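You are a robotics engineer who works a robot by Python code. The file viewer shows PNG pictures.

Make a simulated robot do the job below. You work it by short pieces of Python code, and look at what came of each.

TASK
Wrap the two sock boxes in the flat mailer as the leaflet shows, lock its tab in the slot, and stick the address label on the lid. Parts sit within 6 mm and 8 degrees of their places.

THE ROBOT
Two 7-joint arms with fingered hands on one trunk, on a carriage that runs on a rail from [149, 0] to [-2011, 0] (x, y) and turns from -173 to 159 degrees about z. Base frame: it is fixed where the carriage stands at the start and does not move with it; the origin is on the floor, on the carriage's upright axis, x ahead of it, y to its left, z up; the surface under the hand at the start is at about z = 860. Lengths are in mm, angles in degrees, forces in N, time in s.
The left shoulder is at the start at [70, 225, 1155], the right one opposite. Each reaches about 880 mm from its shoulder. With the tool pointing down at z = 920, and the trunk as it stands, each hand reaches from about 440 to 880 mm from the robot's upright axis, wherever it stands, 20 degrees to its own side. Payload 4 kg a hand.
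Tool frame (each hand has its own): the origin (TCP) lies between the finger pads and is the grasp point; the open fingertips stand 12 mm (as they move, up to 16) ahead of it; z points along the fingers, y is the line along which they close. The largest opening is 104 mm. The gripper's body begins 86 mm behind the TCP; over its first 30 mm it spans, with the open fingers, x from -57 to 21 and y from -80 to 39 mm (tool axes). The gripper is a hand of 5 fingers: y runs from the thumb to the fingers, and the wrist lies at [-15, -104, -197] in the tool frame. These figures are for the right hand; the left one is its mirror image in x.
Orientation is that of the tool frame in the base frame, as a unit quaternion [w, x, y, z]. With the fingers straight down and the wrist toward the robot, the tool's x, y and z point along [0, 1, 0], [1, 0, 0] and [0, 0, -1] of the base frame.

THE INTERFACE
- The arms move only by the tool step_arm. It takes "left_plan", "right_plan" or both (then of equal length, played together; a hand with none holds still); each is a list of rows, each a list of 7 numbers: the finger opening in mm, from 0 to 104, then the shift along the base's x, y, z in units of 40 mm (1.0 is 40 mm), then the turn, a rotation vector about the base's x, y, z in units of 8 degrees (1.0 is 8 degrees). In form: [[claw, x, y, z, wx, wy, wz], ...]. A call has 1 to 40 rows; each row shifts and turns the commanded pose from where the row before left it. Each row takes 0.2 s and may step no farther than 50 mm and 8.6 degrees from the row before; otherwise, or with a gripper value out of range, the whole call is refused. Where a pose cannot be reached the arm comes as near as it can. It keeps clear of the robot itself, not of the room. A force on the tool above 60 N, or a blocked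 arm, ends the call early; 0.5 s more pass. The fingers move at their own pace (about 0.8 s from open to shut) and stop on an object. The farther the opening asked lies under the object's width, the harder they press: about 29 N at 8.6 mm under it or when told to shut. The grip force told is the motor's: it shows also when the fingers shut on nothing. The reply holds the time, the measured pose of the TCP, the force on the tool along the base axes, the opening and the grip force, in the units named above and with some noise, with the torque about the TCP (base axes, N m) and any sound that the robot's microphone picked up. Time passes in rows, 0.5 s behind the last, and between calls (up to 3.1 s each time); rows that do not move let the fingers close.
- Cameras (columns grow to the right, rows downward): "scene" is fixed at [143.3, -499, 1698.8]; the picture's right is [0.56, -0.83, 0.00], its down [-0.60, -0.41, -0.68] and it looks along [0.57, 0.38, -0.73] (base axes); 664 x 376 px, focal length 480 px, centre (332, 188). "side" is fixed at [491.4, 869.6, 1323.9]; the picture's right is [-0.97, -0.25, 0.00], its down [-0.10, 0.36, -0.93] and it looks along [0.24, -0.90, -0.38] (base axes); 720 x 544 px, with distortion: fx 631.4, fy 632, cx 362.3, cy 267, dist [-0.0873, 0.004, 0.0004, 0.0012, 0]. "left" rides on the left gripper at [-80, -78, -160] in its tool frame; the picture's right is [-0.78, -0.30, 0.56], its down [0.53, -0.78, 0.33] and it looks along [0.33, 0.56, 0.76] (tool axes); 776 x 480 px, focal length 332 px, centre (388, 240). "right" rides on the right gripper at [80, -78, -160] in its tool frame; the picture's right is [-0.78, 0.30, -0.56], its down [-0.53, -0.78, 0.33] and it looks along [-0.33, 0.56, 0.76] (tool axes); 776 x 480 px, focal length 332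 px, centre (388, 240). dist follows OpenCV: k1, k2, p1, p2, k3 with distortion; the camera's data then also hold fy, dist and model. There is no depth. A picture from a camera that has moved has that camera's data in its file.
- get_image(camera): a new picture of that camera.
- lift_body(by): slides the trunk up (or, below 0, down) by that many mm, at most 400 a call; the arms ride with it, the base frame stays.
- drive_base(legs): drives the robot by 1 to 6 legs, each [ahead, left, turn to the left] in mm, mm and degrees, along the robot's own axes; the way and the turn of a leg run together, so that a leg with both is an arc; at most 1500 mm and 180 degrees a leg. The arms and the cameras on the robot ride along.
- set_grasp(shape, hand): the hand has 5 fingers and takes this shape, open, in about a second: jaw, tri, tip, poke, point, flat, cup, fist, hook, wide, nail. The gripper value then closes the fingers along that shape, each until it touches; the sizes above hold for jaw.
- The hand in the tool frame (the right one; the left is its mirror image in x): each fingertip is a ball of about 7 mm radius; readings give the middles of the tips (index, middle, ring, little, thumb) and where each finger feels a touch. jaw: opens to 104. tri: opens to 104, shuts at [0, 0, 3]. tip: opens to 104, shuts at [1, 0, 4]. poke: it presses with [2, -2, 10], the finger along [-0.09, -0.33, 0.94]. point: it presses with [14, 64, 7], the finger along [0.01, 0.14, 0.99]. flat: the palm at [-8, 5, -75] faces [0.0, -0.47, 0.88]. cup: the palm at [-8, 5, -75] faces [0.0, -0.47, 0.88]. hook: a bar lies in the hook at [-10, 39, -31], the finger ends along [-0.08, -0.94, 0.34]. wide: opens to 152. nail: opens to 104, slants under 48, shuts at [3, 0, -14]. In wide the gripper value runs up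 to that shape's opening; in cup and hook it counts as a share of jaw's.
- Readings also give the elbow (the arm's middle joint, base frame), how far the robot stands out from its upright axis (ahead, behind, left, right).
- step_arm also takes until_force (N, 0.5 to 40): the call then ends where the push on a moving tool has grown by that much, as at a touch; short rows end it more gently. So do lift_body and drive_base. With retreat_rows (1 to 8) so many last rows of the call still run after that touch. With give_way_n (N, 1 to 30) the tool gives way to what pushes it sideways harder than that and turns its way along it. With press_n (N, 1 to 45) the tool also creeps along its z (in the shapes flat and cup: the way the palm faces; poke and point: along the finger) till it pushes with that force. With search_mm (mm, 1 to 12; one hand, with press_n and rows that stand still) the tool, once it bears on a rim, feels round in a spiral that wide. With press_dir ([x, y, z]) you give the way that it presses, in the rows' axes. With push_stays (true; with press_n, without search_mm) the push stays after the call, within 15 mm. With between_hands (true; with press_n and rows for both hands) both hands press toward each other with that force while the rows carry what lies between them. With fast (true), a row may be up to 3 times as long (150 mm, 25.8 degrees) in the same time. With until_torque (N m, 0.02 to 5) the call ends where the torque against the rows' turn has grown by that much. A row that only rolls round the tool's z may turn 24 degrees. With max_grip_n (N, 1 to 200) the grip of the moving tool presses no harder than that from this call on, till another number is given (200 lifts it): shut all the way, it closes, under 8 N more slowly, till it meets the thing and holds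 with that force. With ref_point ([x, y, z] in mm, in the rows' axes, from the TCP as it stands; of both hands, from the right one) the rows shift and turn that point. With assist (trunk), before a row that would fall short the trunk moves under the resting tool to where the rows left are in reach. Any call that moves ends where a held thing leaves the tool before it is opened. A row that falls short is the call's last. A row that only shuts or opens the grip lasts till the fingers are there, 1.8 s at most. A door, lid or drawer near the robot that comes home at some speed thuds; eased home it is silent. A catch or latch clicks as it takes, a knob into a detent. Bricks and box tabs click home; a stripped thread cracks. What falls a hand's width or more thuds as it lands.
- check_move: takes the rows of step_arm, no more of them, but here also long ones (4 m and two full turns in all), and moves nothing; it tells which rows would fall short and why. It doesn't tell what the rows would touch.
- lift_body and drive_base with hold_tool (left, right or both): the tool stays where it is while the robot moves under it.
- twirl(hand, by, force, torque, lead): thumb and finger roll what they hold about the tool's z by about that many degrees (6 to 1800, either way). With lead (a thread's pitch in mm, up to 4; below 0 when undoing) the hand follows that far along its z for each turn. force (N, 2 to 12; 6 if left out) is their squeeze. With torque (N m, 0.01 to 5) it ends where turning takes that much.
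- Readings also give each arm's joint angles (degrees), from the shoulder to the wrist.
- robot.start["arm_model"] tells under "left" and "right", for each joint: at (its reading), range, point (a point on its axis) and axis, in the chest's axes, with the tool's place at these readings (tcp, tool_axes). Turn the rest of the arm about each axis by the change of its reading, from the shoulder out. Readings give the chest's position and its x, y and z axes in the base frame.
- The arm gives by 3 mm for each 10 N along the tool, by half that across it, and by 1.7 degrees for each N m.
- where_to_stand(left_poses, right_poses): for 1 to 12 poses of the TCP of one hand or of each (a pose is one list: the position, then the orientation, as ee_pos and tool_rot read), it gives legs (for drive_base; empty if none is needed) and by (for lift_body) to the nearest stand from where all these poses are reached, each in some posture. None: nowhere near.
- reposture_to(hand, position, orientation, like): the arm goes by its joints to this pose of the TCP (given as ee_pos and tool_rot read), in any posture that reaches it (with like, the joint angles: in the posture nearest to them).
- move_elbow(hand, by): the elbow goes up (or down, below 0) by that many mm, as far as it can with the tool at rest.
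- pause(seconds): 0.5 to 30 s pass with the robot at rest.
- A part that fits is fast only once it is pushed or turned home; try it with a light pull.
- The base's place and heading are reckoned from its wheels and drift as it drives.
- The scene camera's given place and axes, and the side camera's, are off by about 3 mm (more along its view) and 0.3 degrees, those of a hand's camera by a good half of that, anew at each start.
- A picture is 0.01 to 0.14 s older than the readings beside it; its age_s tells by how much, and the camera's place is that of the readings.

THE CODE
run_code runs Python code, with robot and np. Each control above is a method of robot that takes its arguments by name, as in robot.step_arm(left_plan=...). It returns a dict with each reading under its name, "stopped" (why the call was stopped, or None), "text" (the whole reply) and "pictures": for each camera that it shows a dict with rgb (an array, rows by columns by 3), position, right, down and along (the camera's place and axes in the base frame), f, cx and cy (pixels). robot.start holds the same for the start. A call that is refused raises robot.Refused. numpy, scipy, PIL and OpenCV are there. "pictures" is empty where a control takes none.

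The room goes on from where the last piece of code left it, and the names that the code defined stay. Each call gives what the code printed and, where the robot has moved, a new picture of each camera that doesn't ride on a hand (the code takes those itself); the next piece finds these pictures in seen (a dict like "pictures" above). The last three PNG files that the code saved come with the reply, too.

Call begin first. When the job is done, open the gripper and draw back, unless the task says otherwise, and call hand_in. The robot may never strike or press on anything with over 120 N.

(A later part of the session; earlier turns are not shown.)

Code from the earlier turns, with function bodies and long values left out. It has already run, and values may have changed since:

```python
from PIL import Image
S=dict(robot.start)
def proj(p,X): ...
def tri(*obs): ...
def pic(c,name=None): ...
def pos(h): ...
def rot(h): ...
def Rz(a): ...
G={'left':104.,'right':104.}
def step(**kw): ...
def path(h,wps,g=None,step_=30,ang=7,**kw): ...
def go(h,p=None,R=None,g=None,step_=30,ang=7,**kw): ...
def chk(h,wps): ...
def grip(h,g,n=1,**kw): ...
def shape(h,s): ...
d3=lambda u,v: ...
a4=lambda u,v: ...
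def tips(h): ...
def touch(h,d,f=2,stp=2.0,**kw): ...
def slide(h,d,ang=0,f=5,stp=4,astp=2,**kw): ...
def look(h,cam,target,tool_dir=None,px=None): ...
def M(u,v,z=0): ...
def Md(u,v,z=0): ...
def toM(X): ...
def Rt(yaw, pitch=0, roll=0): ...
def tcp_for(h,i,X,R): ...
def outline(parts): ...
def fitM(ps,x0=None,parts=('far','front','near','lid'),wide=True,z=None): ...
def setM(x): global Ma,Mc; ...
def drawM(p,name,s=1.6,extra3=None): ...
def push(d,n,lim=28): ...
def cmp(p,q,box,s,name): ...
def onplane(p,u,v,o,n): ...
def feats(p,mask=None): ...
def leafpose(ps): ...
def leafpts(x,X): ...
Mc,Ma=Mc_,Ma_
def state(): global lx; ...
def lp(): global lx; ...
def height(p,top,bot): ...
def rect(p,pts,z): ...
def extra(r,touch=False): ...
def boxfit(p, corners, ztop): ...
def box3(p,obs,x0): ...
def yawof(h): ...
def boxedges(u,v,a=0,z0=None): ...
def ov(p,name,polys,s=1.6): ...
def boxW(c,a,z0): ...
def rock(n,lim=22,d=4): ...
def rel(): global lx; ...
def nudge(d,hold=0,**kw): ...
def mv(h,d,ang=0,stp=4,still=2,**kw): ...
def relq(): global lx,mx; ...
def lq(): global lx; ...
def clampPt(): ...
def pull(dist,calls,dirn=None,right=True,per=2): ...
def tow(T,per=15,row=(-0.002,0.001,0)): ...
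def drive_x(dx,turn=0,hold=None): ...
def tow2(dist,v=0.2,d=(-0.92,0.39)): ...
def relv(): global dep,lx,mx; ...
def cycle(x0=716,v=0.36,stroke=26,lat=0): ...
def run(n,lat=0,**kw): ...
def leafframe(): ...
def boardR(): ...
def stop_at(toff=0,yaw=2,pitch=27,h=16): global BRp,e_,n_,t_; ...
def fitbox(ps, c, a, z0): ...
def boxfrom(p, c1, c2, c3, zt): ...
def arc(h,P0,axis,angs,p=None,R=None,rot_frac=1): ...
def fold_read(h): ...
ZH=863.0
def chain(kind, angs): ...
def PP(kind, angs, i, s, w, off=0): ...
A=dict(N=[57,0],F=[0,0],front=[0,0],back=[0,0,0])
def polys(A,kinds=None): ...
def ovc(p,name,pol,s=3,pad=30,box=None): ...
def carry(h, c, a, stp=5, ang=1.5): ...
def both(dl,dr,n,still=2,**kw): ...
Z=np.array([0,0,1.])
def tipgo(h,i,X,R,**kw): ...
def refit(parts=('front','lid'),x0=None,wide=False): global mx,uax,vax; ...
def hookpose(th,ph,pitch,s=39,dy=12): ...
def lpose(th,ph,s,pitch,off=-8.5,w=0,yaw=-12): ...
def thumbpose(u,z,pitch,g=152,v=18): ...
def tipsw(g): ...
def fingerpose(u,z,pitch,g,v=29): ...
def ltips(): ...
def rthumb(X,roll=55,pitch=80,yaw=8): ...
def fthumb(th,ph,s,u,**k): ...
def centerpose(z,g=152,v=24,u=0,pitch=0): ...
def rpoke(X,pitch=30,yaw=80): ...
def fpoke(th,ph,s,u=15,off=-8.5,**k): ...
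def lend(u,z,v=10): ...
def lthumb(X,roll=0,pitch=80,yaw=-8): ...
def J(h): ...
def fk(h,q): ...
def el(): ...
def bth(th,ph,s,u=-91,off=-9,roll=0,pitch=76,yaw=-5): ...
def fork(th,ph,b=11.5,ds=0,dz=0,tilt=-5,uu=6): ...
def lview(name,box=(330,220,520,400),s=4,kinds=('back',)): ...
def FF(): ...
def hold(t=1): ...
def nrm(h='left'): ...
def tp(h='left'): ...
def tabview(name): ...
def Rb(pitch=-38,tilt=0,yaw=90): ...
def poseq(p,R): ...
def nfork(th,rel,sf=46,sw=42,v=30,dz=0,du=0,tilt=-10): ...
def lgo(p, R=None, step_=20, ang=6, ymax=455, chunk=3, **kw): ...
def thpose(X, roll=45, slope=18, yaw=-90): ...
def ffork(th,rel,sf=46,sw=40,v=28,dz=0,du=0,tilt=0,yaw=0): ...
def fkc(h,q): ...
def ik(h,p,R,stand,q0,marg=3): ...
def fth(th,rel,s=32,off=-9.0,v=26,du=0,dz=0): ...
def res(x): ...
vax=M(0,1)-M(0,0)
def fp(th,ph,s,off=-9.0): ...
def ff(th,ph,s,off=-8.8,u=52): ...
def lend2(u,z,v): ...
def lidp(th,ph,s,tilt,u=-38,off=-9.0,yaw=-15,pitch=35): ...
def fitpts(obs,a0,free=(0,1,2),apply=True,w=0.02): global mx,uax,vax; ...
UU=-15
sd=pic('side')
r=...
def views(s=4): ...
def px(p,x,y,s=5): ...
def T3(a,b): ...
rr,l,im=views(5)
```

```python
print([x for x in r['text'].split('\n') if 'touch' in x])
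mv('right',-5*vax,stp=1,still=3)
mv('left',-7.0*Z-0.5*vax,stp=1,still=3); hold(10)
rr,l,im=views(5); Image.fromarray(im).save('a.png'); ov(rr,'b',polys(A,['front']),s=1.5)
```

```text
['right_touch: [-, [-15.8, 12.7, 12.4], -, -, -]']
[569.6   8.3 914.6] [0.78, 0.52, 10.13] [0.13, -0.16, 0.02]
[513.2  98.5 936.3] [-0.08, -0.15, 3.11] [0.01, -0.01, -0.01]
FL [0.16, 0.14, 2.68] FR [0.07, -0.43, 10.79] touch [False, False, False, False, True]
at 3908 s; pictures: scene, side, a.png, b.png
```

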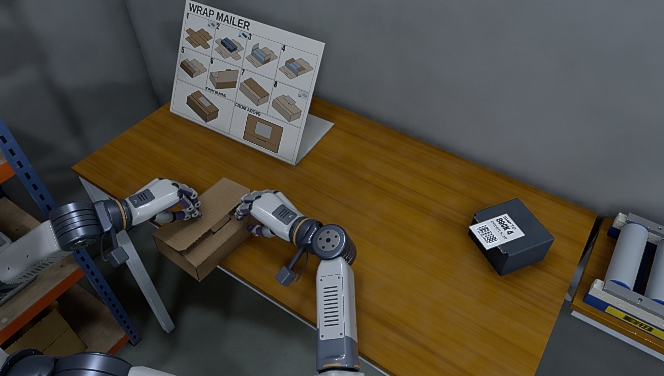

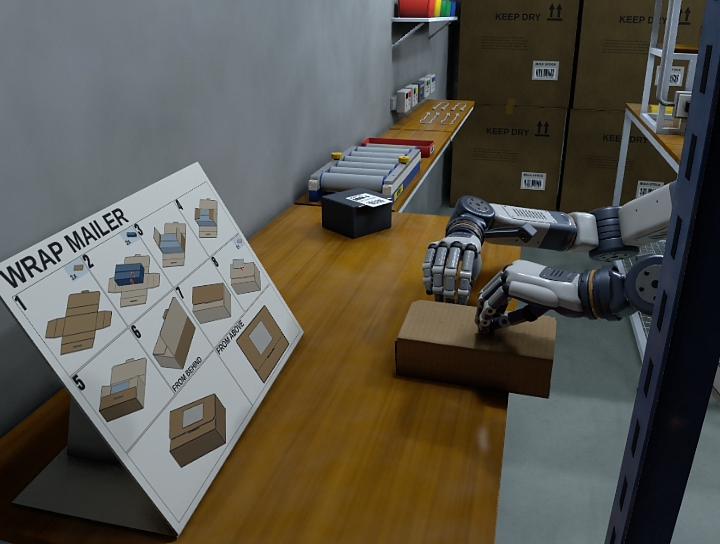

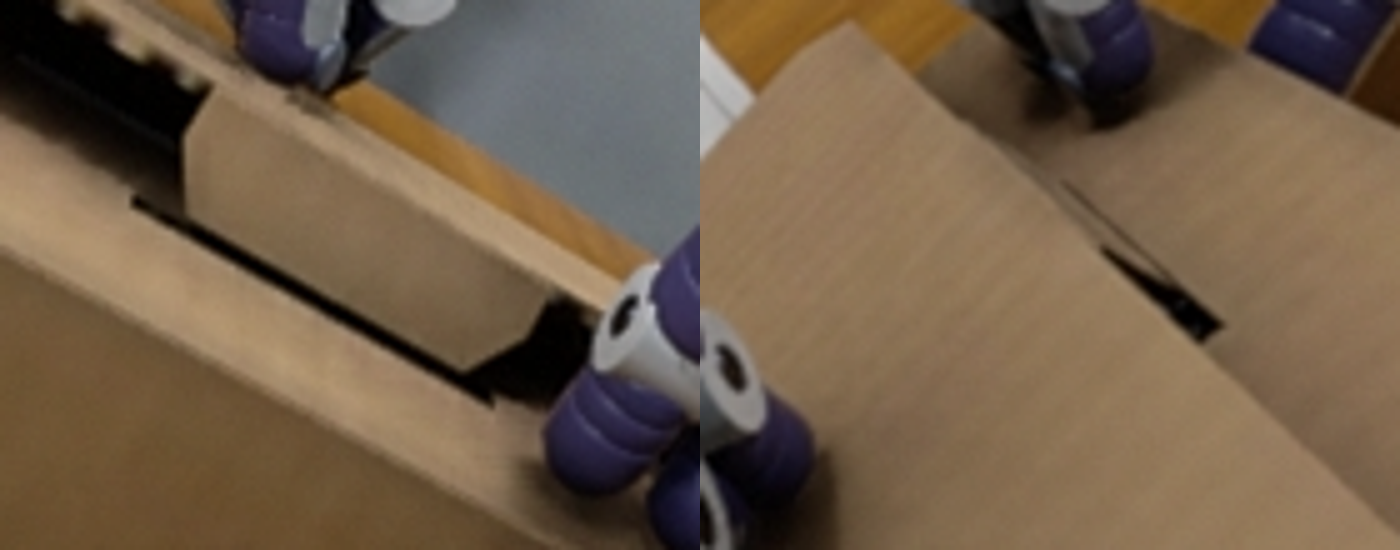

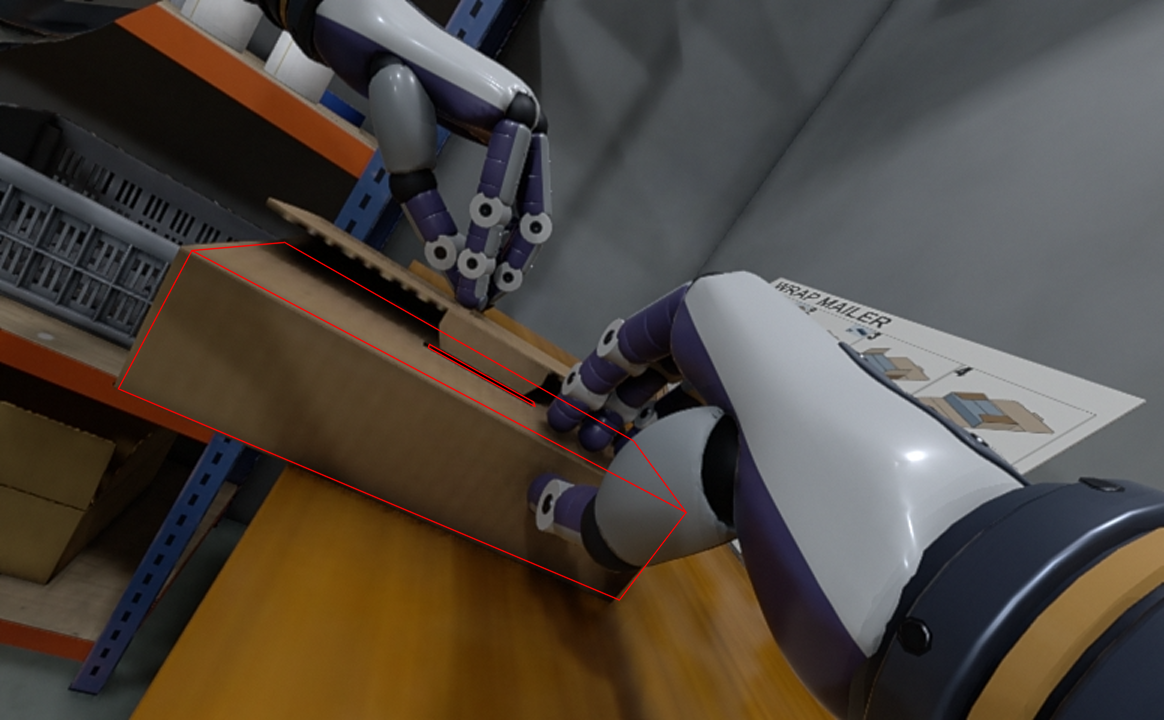

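```python
Image.fromarray(im).crop((1030,160,1260,370)).resize((920,840),Image.BICUBIC).save('a.png')
print('tab tip near',T3((188,214),(1183,298)),'slot near front',T3((132,206),(1225,325)),'tab root near',T3((215,85),(1102,247)))
tp('right')
```

```text
tab tip near [-22.4 -38.8  55.6   0.3] slot near front [-28.4 -40.   53.4   0.2] tab root near [-27.4 -34.6  69.9   0.3]
[[32.3, -56.2, 923.4], [49.1, -56.0, 922.5], [64.7, -57.8, 923.5], [80.6, -66.7, 934.7], [35.1, -79.5, 901.1]] 16.0 0.1
at 3908 s; pictures: a.png
```

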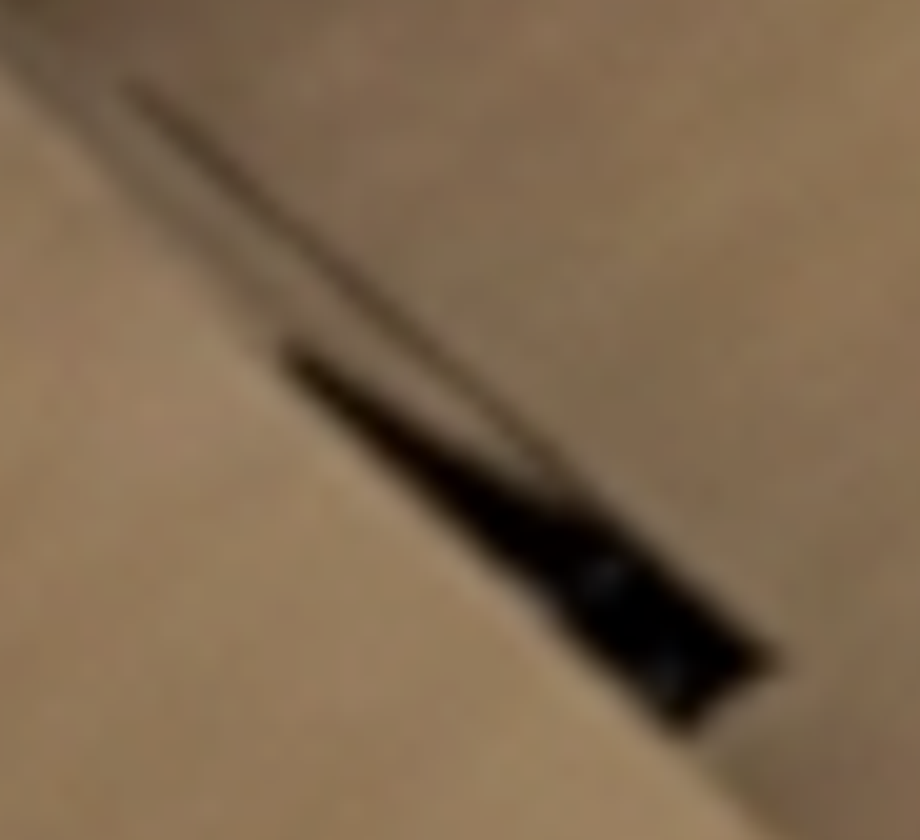

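```python
mv('left',-3.5*Z,stp=.7,still=3); FF()
rr,l,im=views(5); Image.fromarray(im).save('a.png')
if S['left_mean force'][2]<4.5:
    n=5; r=step(left_plan=[[0]+list(map(float,-2.5*Z/n/40))+[0,0,0]]*n+[[0,0,0,0,0,0,0]]*3,right_plan=[[G['right']]+list(map(float,2*vax/n/40))+[0,0,0]]*n+[[G['right'],0,0,0,0,0,0]]*3); FF()
    rr,l,im=views(5); Image.fromarray(im).save('b.png')
```

```text
[514.   97.9 932.9] [-0.3, -0.41, 3.17] [0.01, -0.01, 0.04]
FL [-0.3, -0.41, 3.17] FR [-0.18, -0.33, 10.51] touch [False, False, False, False, True]
   > heard: click
FL [-0.71, -0.03, 3.38] FR [0.7, -1.78, 10.86] touch [False, False, False, False, True]
at 3912 s; pictures: scene, side, a.png, b.png
```

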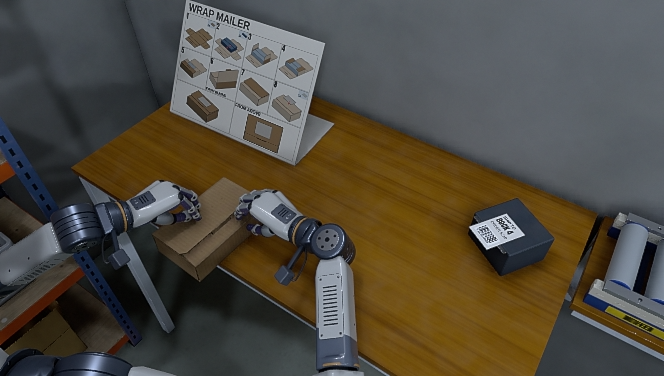

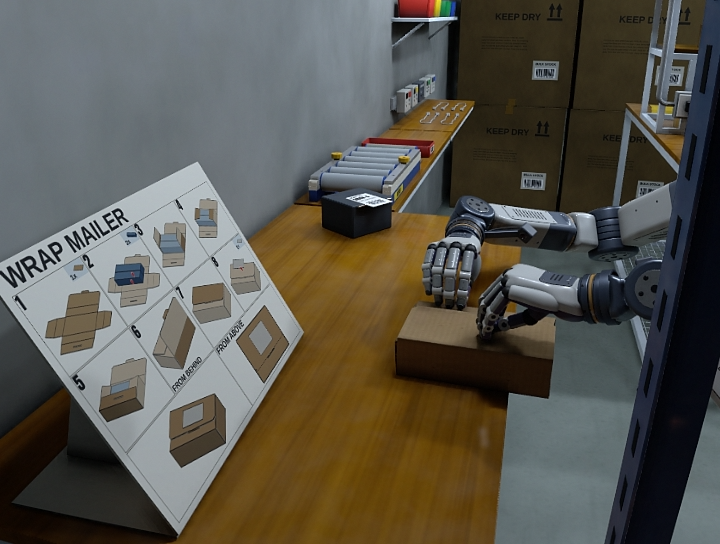

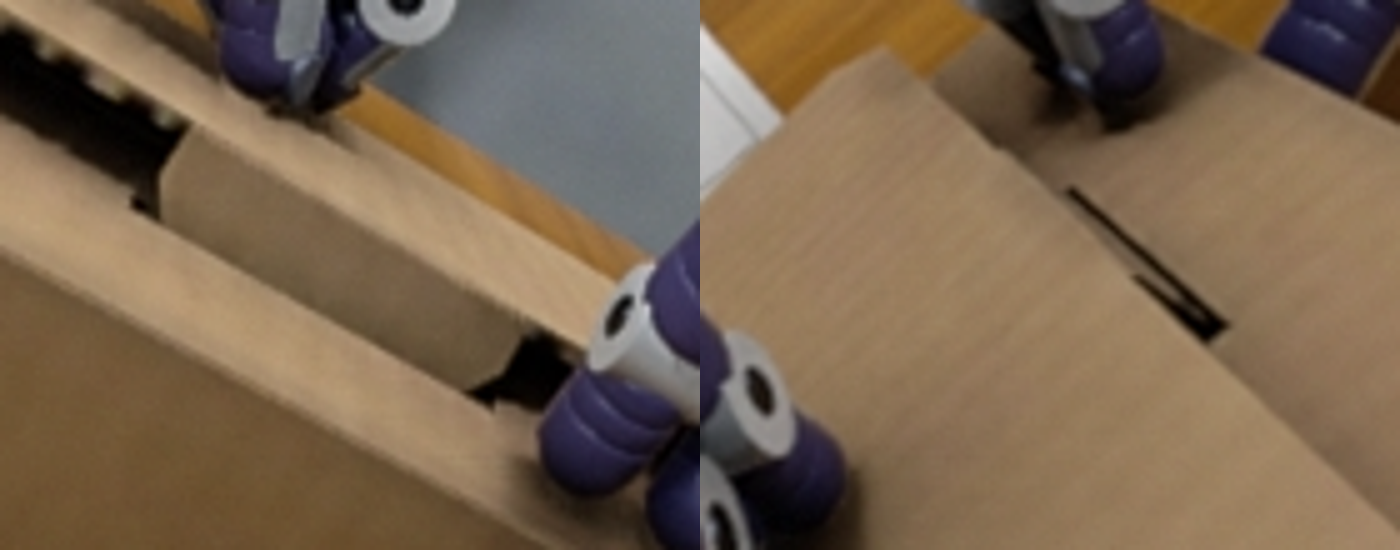

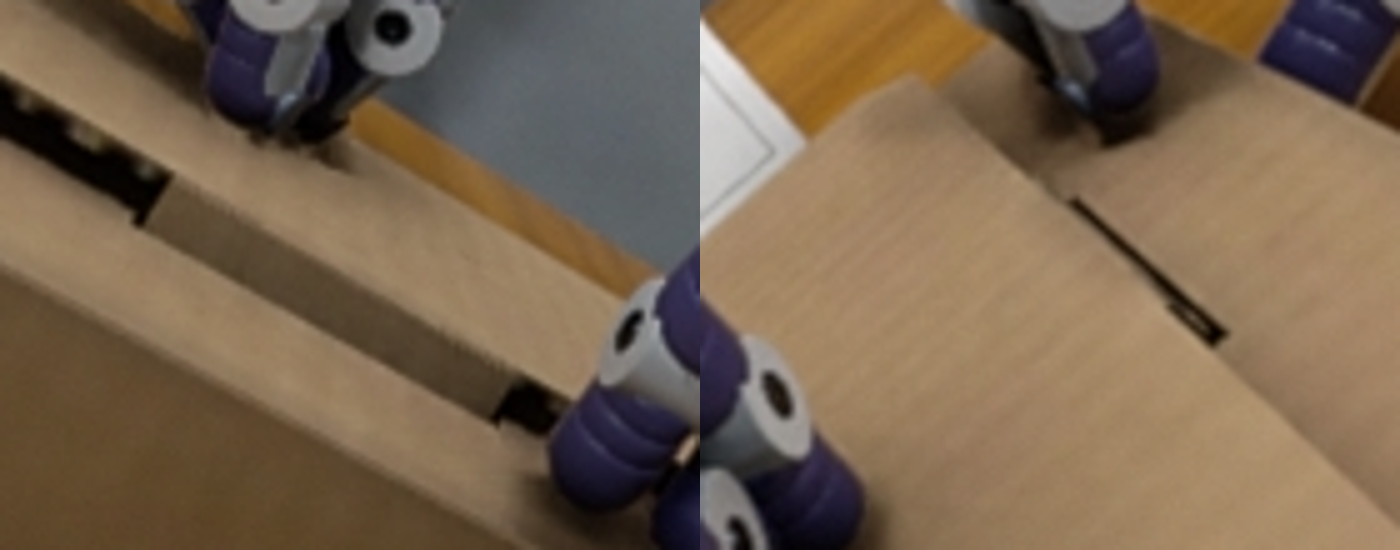

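```python
def bothmv(dl,dr,n=5,still=3):
    r=step(left_plan=[[G['left']]+list(map(float,np.array(dl)/n/40))+[0,0,0]]*n+[[G['left'],0,0,0,0,0,0]]*still,right_plan=[[G['right']]+list(map(float,np.array(dr)/n/40))+[0,0,0]]*n+[[G['right'],0,0,0,0,0,0]]*still); FF(); return r
bothmv(-3*Z-1*vax,2*vax)
for i in range(4):
    mv('left',-1.5*Z,stp=.75,still=3)
    if S['left_mean force'][2]>10: break
FF(); tp()
hold(20)
rr,l,im=views(5); Image.fromarray(im).save('a.png'); A.update(back=[90,90,88],front=[90,90]); ov(l,'b',polys(A,['back','front']),s=1.5)
```

```text
FL [-2.26, 2.11, 7.44] FR [1.53, -3.0, 11.05] touch [False, False, False, False, True]
[513.7  96.7 929.8] [-1.11, 3.35, 9.02] [0.06, -0.07, 0.03]
[512.8  97.4 928.5] [-2.22, 2.98, 10.53] [0.09, -0.08, 0.02]
FL [-2.22, 2.98, 10.53] FR [2.02, -3.33, 10.66] touch [False, False, False, False, True]
[[-21.6, 12.2, 926.3], [-12.1, 28.6, 926.6], [-15.5, 44.3, 928.6], [-17.1, 59.8, 939.2], [-20.2, 21.1, 928.7]] 0.0 5.1
FL [-1.97, 2.39, 10.29] FR [1.99, -2.61, 10.49] touch [False, True, False, False, False]
at 3936 s; pictures: scene, side, a.png, b.png
```

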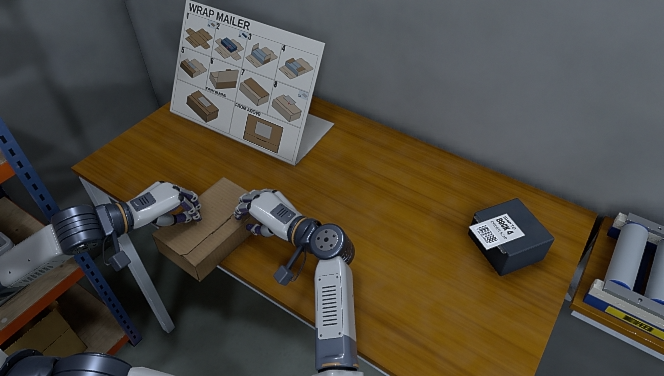

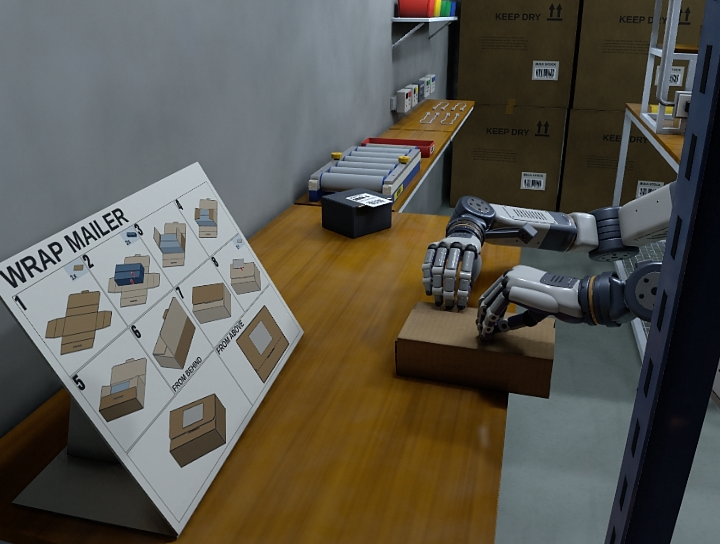

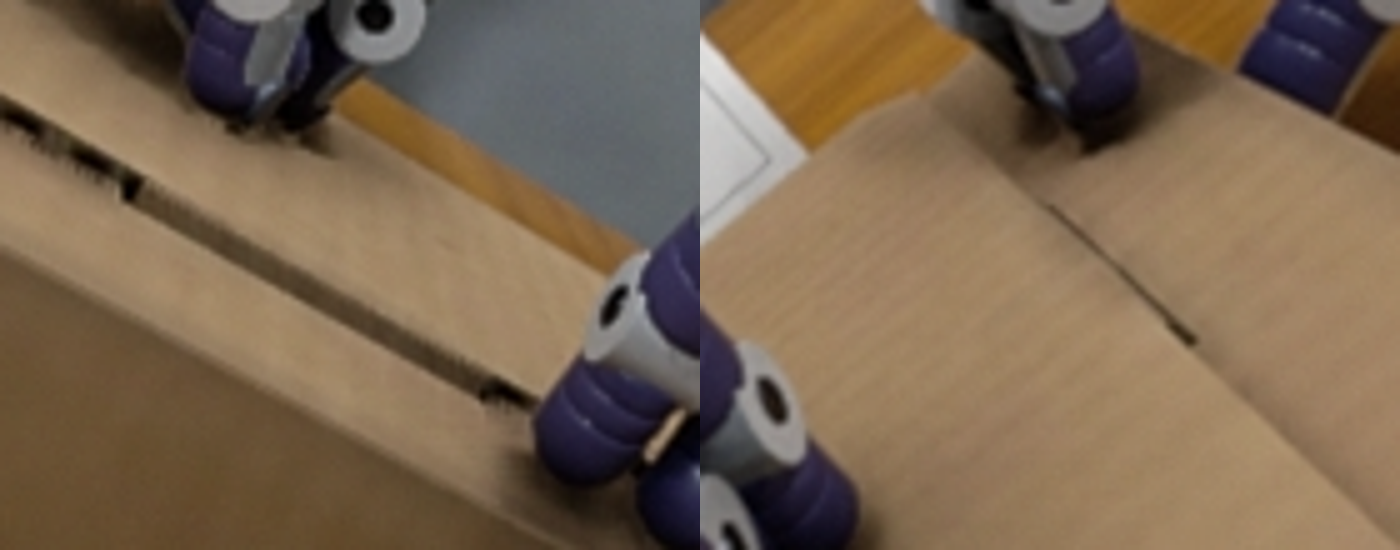

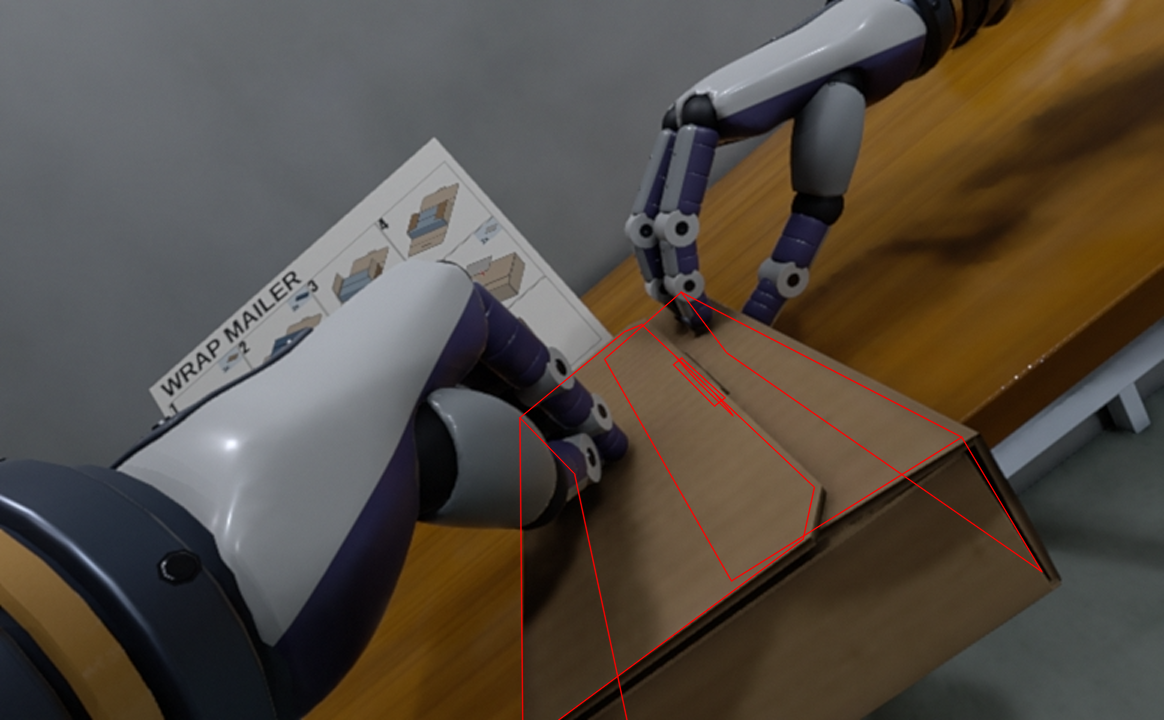

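```python
hold(25)
mv('right',5*Z-2*vax,stp=1,still=2); mv('right',12*Z-14*vax,stp=4,still=2)
mv('left',8*Z,stp=1,still=3); mv('left',14*Z,stp=3,still=3); hold(5)
rr,l,im=views(5); Image.fromarray(im).save('a.png'); ov(l,'b',polys(A,['back','front']),s=1.5); ov(rr,'c',polys(A,['back','front']),s=1.5)
```

```text
FL [-1.68, 2.08, 9.88] FR [1.72, -2.02, 10.73] touch [False, True, False, False, False]
[569.8  11.2 915.1] [1.36, 0.74, 3.87] [0.07, -0.04, -0.03]
[568.   -5.1 924.3] [-0.05, -0.63, 0.2] [0.0, 0.0, 0.0]
[517.   95.8 929.7] [-0.25, 0.17, 1.07] [0.01, 0.0, 0.01]
[514.3  96.4 945.3] [-0.05, 0.04, 0.1] [-0.02, 0.0, 0.03]
FL [-0.01, -0.01, -0.07] FR [0.0, -0.05, 0.06] touch [False, True, False, False, False]
at 3975 s; pictures: scene, side, a.png, b.png, c.png
```

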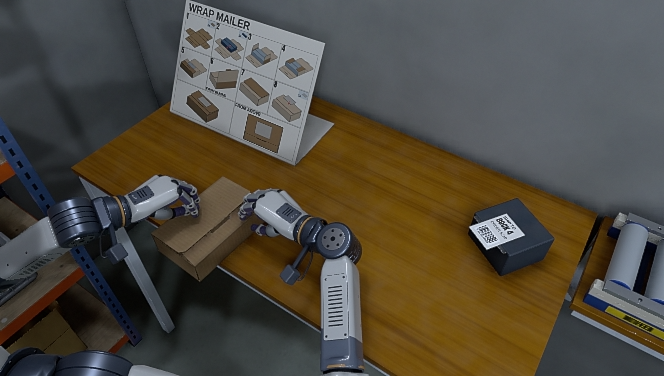

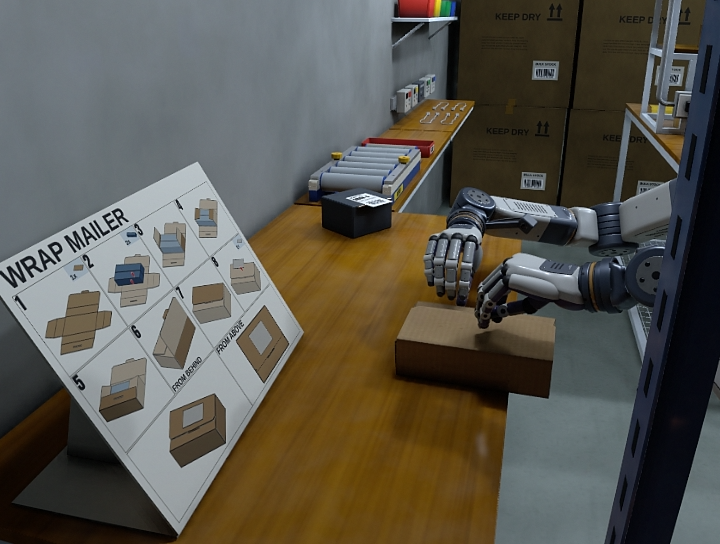

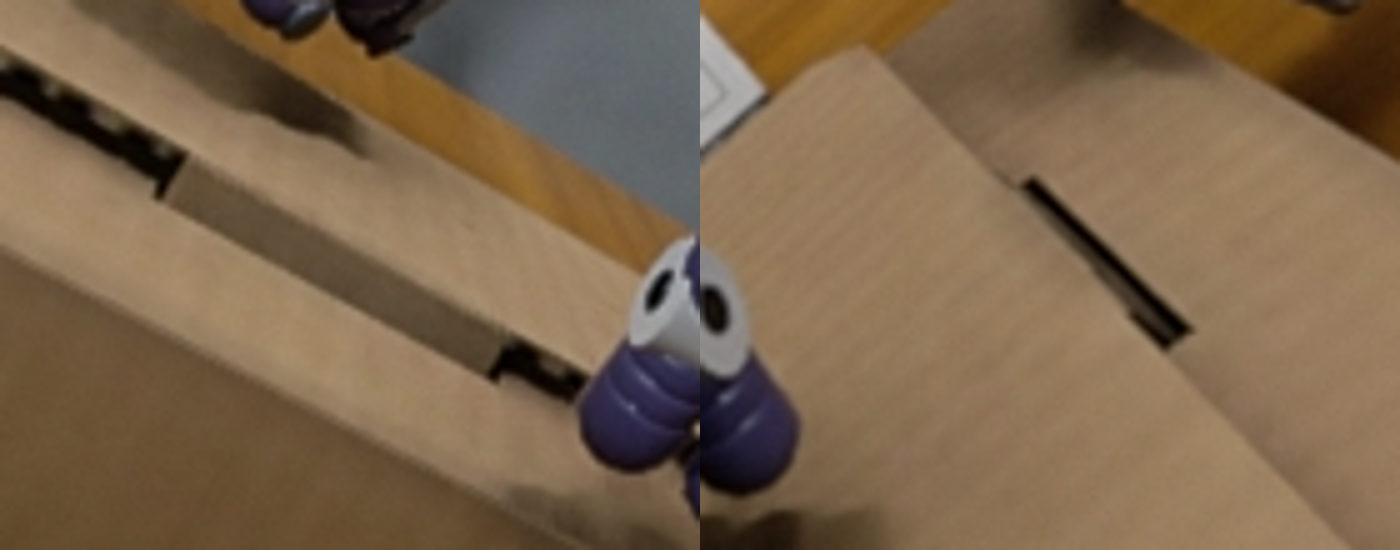

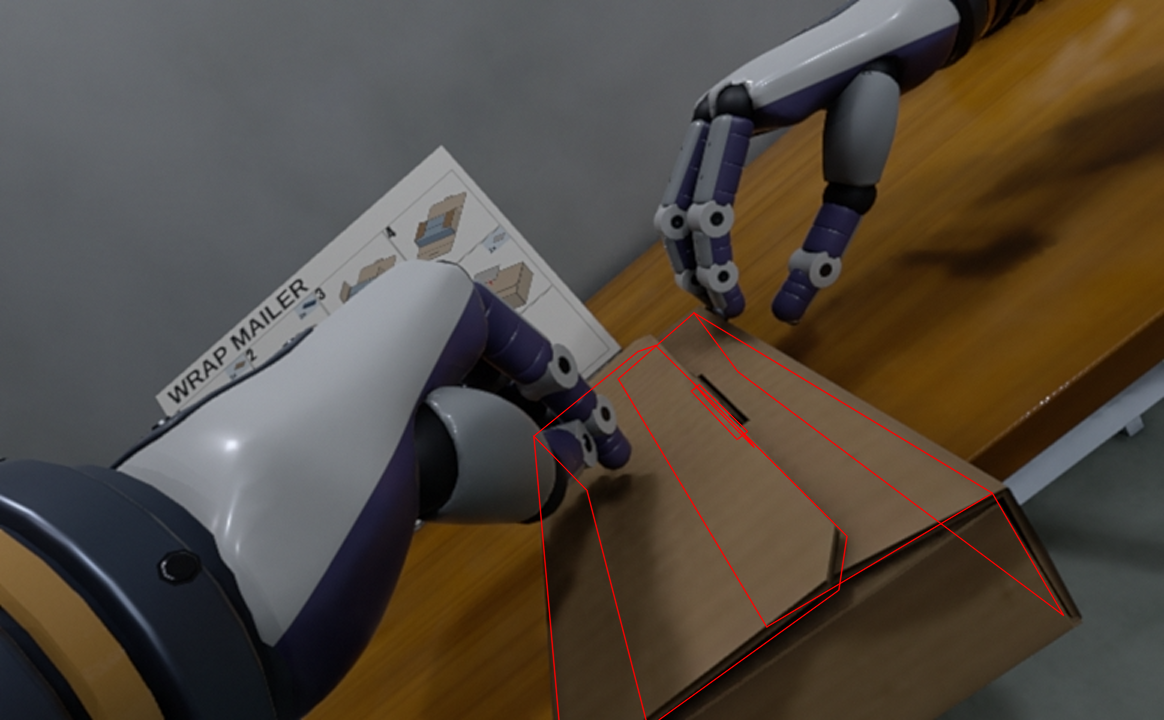

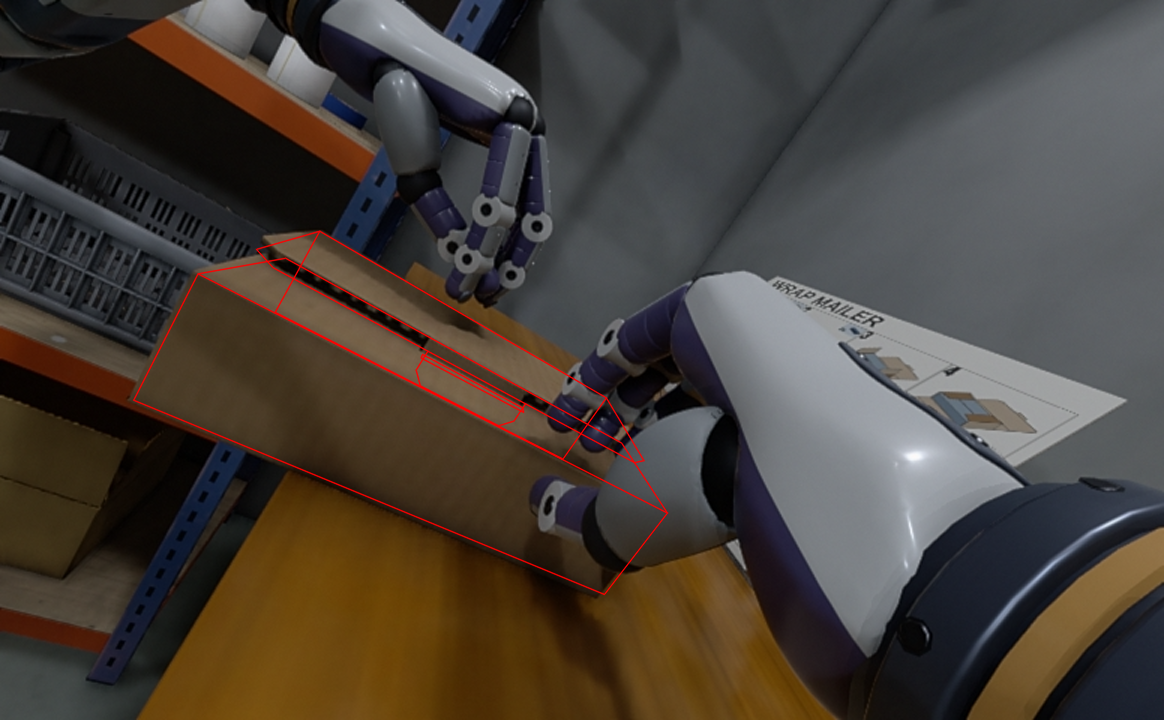

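```python
lgo([(pos('left')+[0,10,50],None),(M(-20,190,1020),Rt(Ma-15,25))],step_=20)
go('right',pos('right')+[0,-25,70],step_=15)
go('right',M(5,-10,ZH+165),Rt(Ma+90,8),step_=20); el()
shape('right','wide'); hold(1); TW=np.array(S['right_fingertips']); print(TW)
A.update(back=[88,89,88],front=[88,89],N=[90,90],F=[90,90])
rr=pic('right'); ov(rr,'a',polys(A,['back','front']),s=1.5); sd=pic('side'); ovc(sd,'b',polys(A,['back','front']),s=5,box=(380,280,580,420))
```

```text
elbows [116.0, 444.9, 974.7] [311.5, -387.5, 928.3] JL [63.3, 13.0, -45.8, 96.3, 49.9, -65.3, 11.2] JR [-5.5, 56.7, 15.3, 101.0, 129.0, -56.9, -64.8]
elbows [117.2, 446.6, 971.6] [441.5, -306.5, 1035.4] JL [63.3, 13.0, -45.8, 96.4, 49.8, -65.4, 11.3] JR [57.9, 62.4, -30.2, 107.8, 97.4, -80.2, -15.4]
FL [0.18, -0.06, -0.23] FR [0.13, -0.05, 0.22] touch [False, True, False, False, False]
[[  6.3  81.6 -14.1]
 [-11.6  83.4 -13.3]
 [-28.5  83.7 -17.2]
 [-45.3  78.4 -39. ]
 [ -0.2 -83.3 -15.2]]
at 3986 s; pictures: scene, side, a.png, b.png
```

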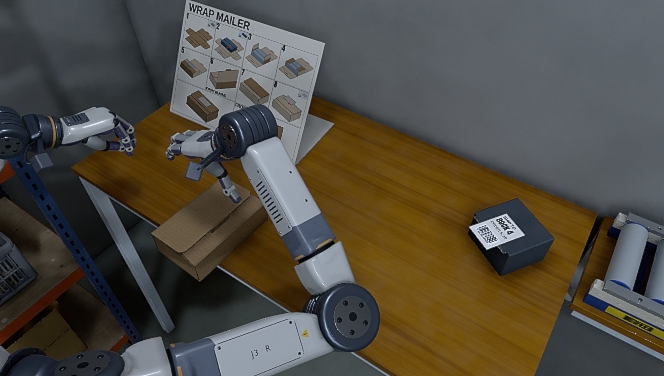

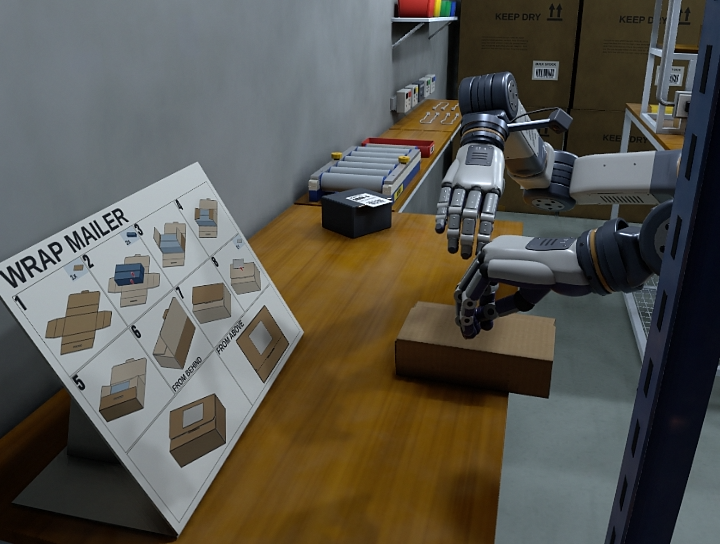

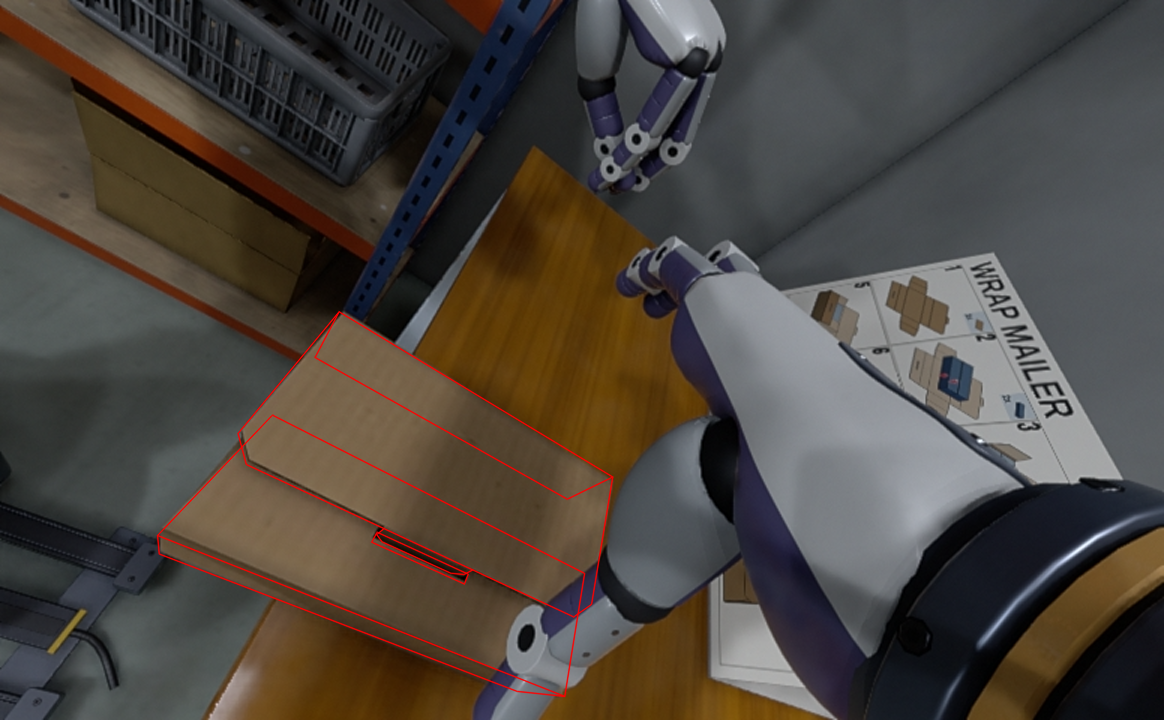

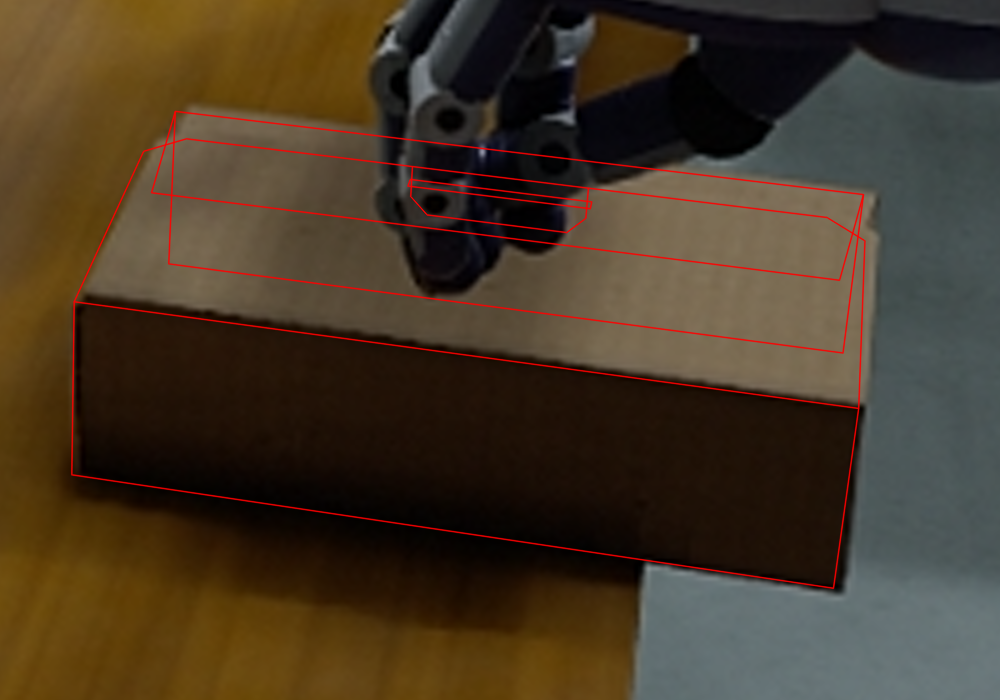

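```python
Rg=Rt(Ma+90,3); cW=(TW[1]+TW[4])/2
pg=M(0,-1,ZH+41)-Rg@cW
go('right',pg+[0,0,30],Rg,step_=15)
r=touch('right',[0,0,-30],f=3,stp=2); tp('right')
grip('right',120,8,max_grip_n=6); FF(); tp('right'); print(S['right_touch'])
c1=np.array([648,42,0.]); a1=-32.0; Q=Rz(a1-Ma); c0=np.r_[Mc[:2],0]
chk('right',[(c1+Q@(pos('right')-c0),Q@rot('right'))])
rr=pic('right'); ov(rr,'a',polys(A,['back','front']),s=1.5)
```

```text
> stopped in row 13 (right hand): the force on the tool changed by as much as was asked; the commanded pose now lies on the row's line, as far along as the tool got
touch: stopped in row 13 (right hand): the force on the tool changed by as much as was asked; the commanded pose now lies on the row's line, as far along as the tool got [527.2  77.4 898.5] F [-0.7, -0.2, 2.1]
[[-14.0, 79.2, 916.7], [3.9, 81.1, 915.9], [20.8, 81.3, 919.8], [37.7, 75.0, 941.3], [-7.0, -86.8, 909.8]] 151.5 0.2
FL [-0.08, -0.04, -0.01] FR [-0.52, -0.21, 3.03] touch [False, True, False, False, False]
[[-13.4, 69.5, 909.1], [4.5, 66.7, 905.4], [22.1, 67.2, 910.2], [36.5, 57.5, 924.6], [-6.8, -74.3, 900.5]] 127.8 6.5
[[7.0, 64.3, -13.9], [-10.8, 63.4, -1.8], None, [-43.0, 58.5, -17.4], [-0.6, -63.1, -18.0]]
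every row is in reach
right fingertips at the last pose, as now bent (base frame): [[674.0, 108.0, 907.0], [688.0, 96.0, 904.0], [703.0, 88.0, 908.0], [710.0, 72.0, 923.0], [604.0, -17.0, 900.0]]
at 3993 s; pictures: scene, side, a.png
```

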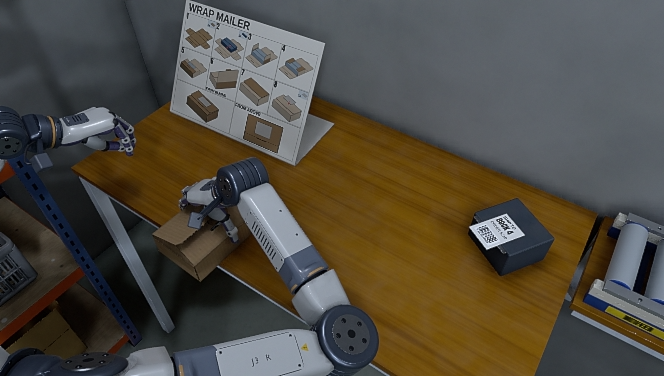

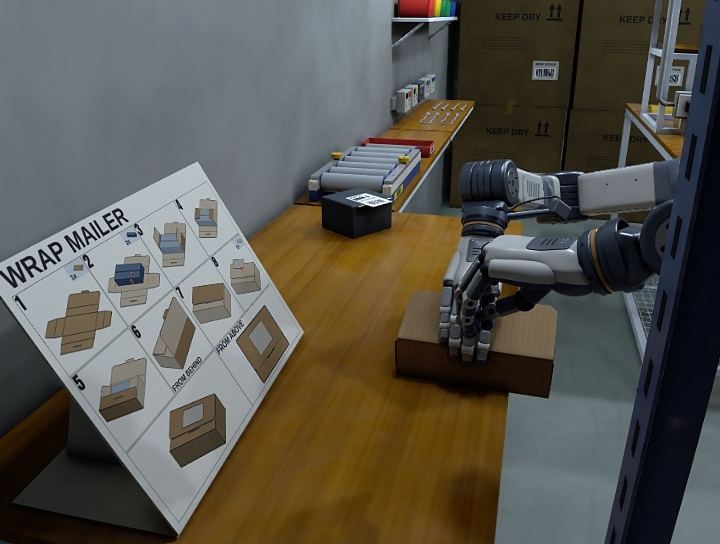

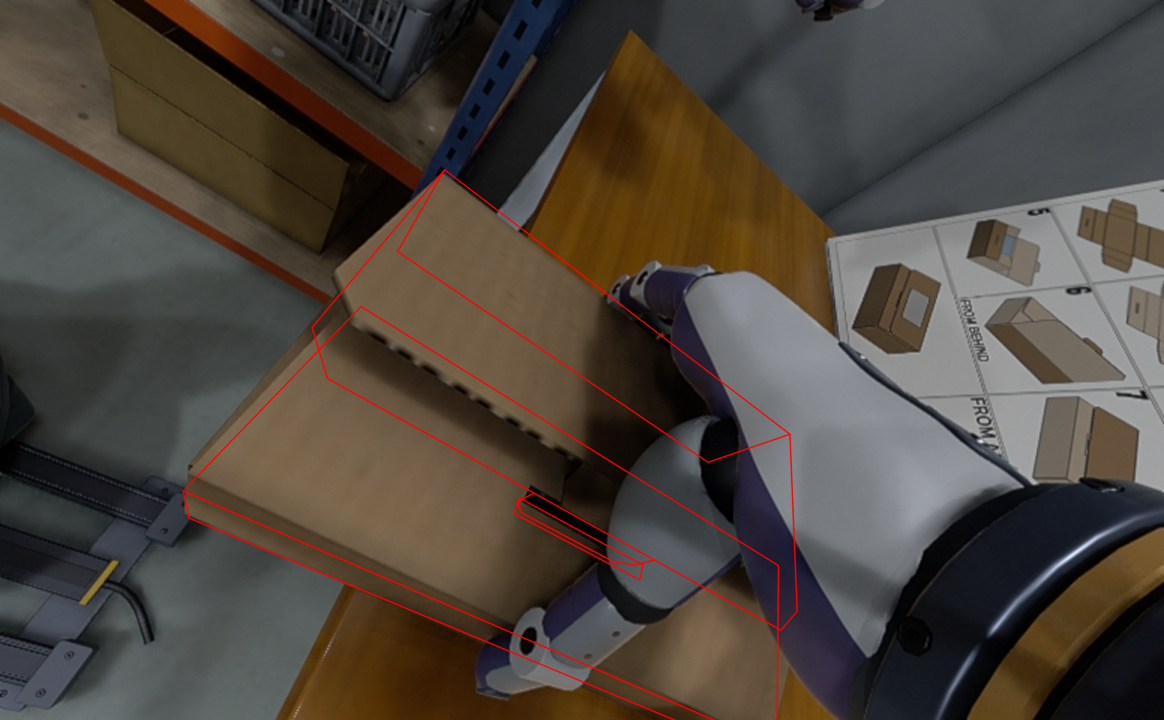

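```python
Image.fromarray(rr['rgb']).crop((300,270,460,420)).resize((960,900),Image.BICUBIC).save('a.png')
mv('right',[0,0,0.8],stp=1,still=3)
r=carry('right',c1,a1,stp=6,ang=2); hold(.5); el()
mx=np.array([c1[0],c1[1],a1]); setM(mx); uax=M(1,0)-M(0,0); vax=M(0,1)-M(0,0); tp('right')
A.update(back=[91,79,85],front=[92,82])
sd=pic('side'); ovc(sd,'b',polys(A,['back','front','N']),s=5,box=(310,260,510,400)); rr=pic('right'); ov(rr,'c',polys(A,['back','front']),s=1.5)
```

```text
[527.9  77.2 899.3] [-0.26, 0.11, 2.5] [0.24, -0.05, -0.05]
FL [0.1, 0.04, 0.36] FR [-0.58, -0.29, 2.72] touch [False, True, False, False, False]
elbows [117.2, 446.6, 971.6] [424.3, -318.5, 1003.5] JL [63.2, 12.9, -45.8, 96.4, 49.7, -65.4, 11.3] JR [45.6, 62.7, -34.8, 100.7, 72.0, -66.5, 2.1]
[[-13.9, 68.7, 908.7], [3.7, 67.2, 905.3], [22.5, 66.6, 911.3], [36.9, 57.0, 925.8], [-6.4, -74.8, 902.6]] 127.0 5.9
at 4000 s; pictures: scene, side, a.png, b.png, c.png
```

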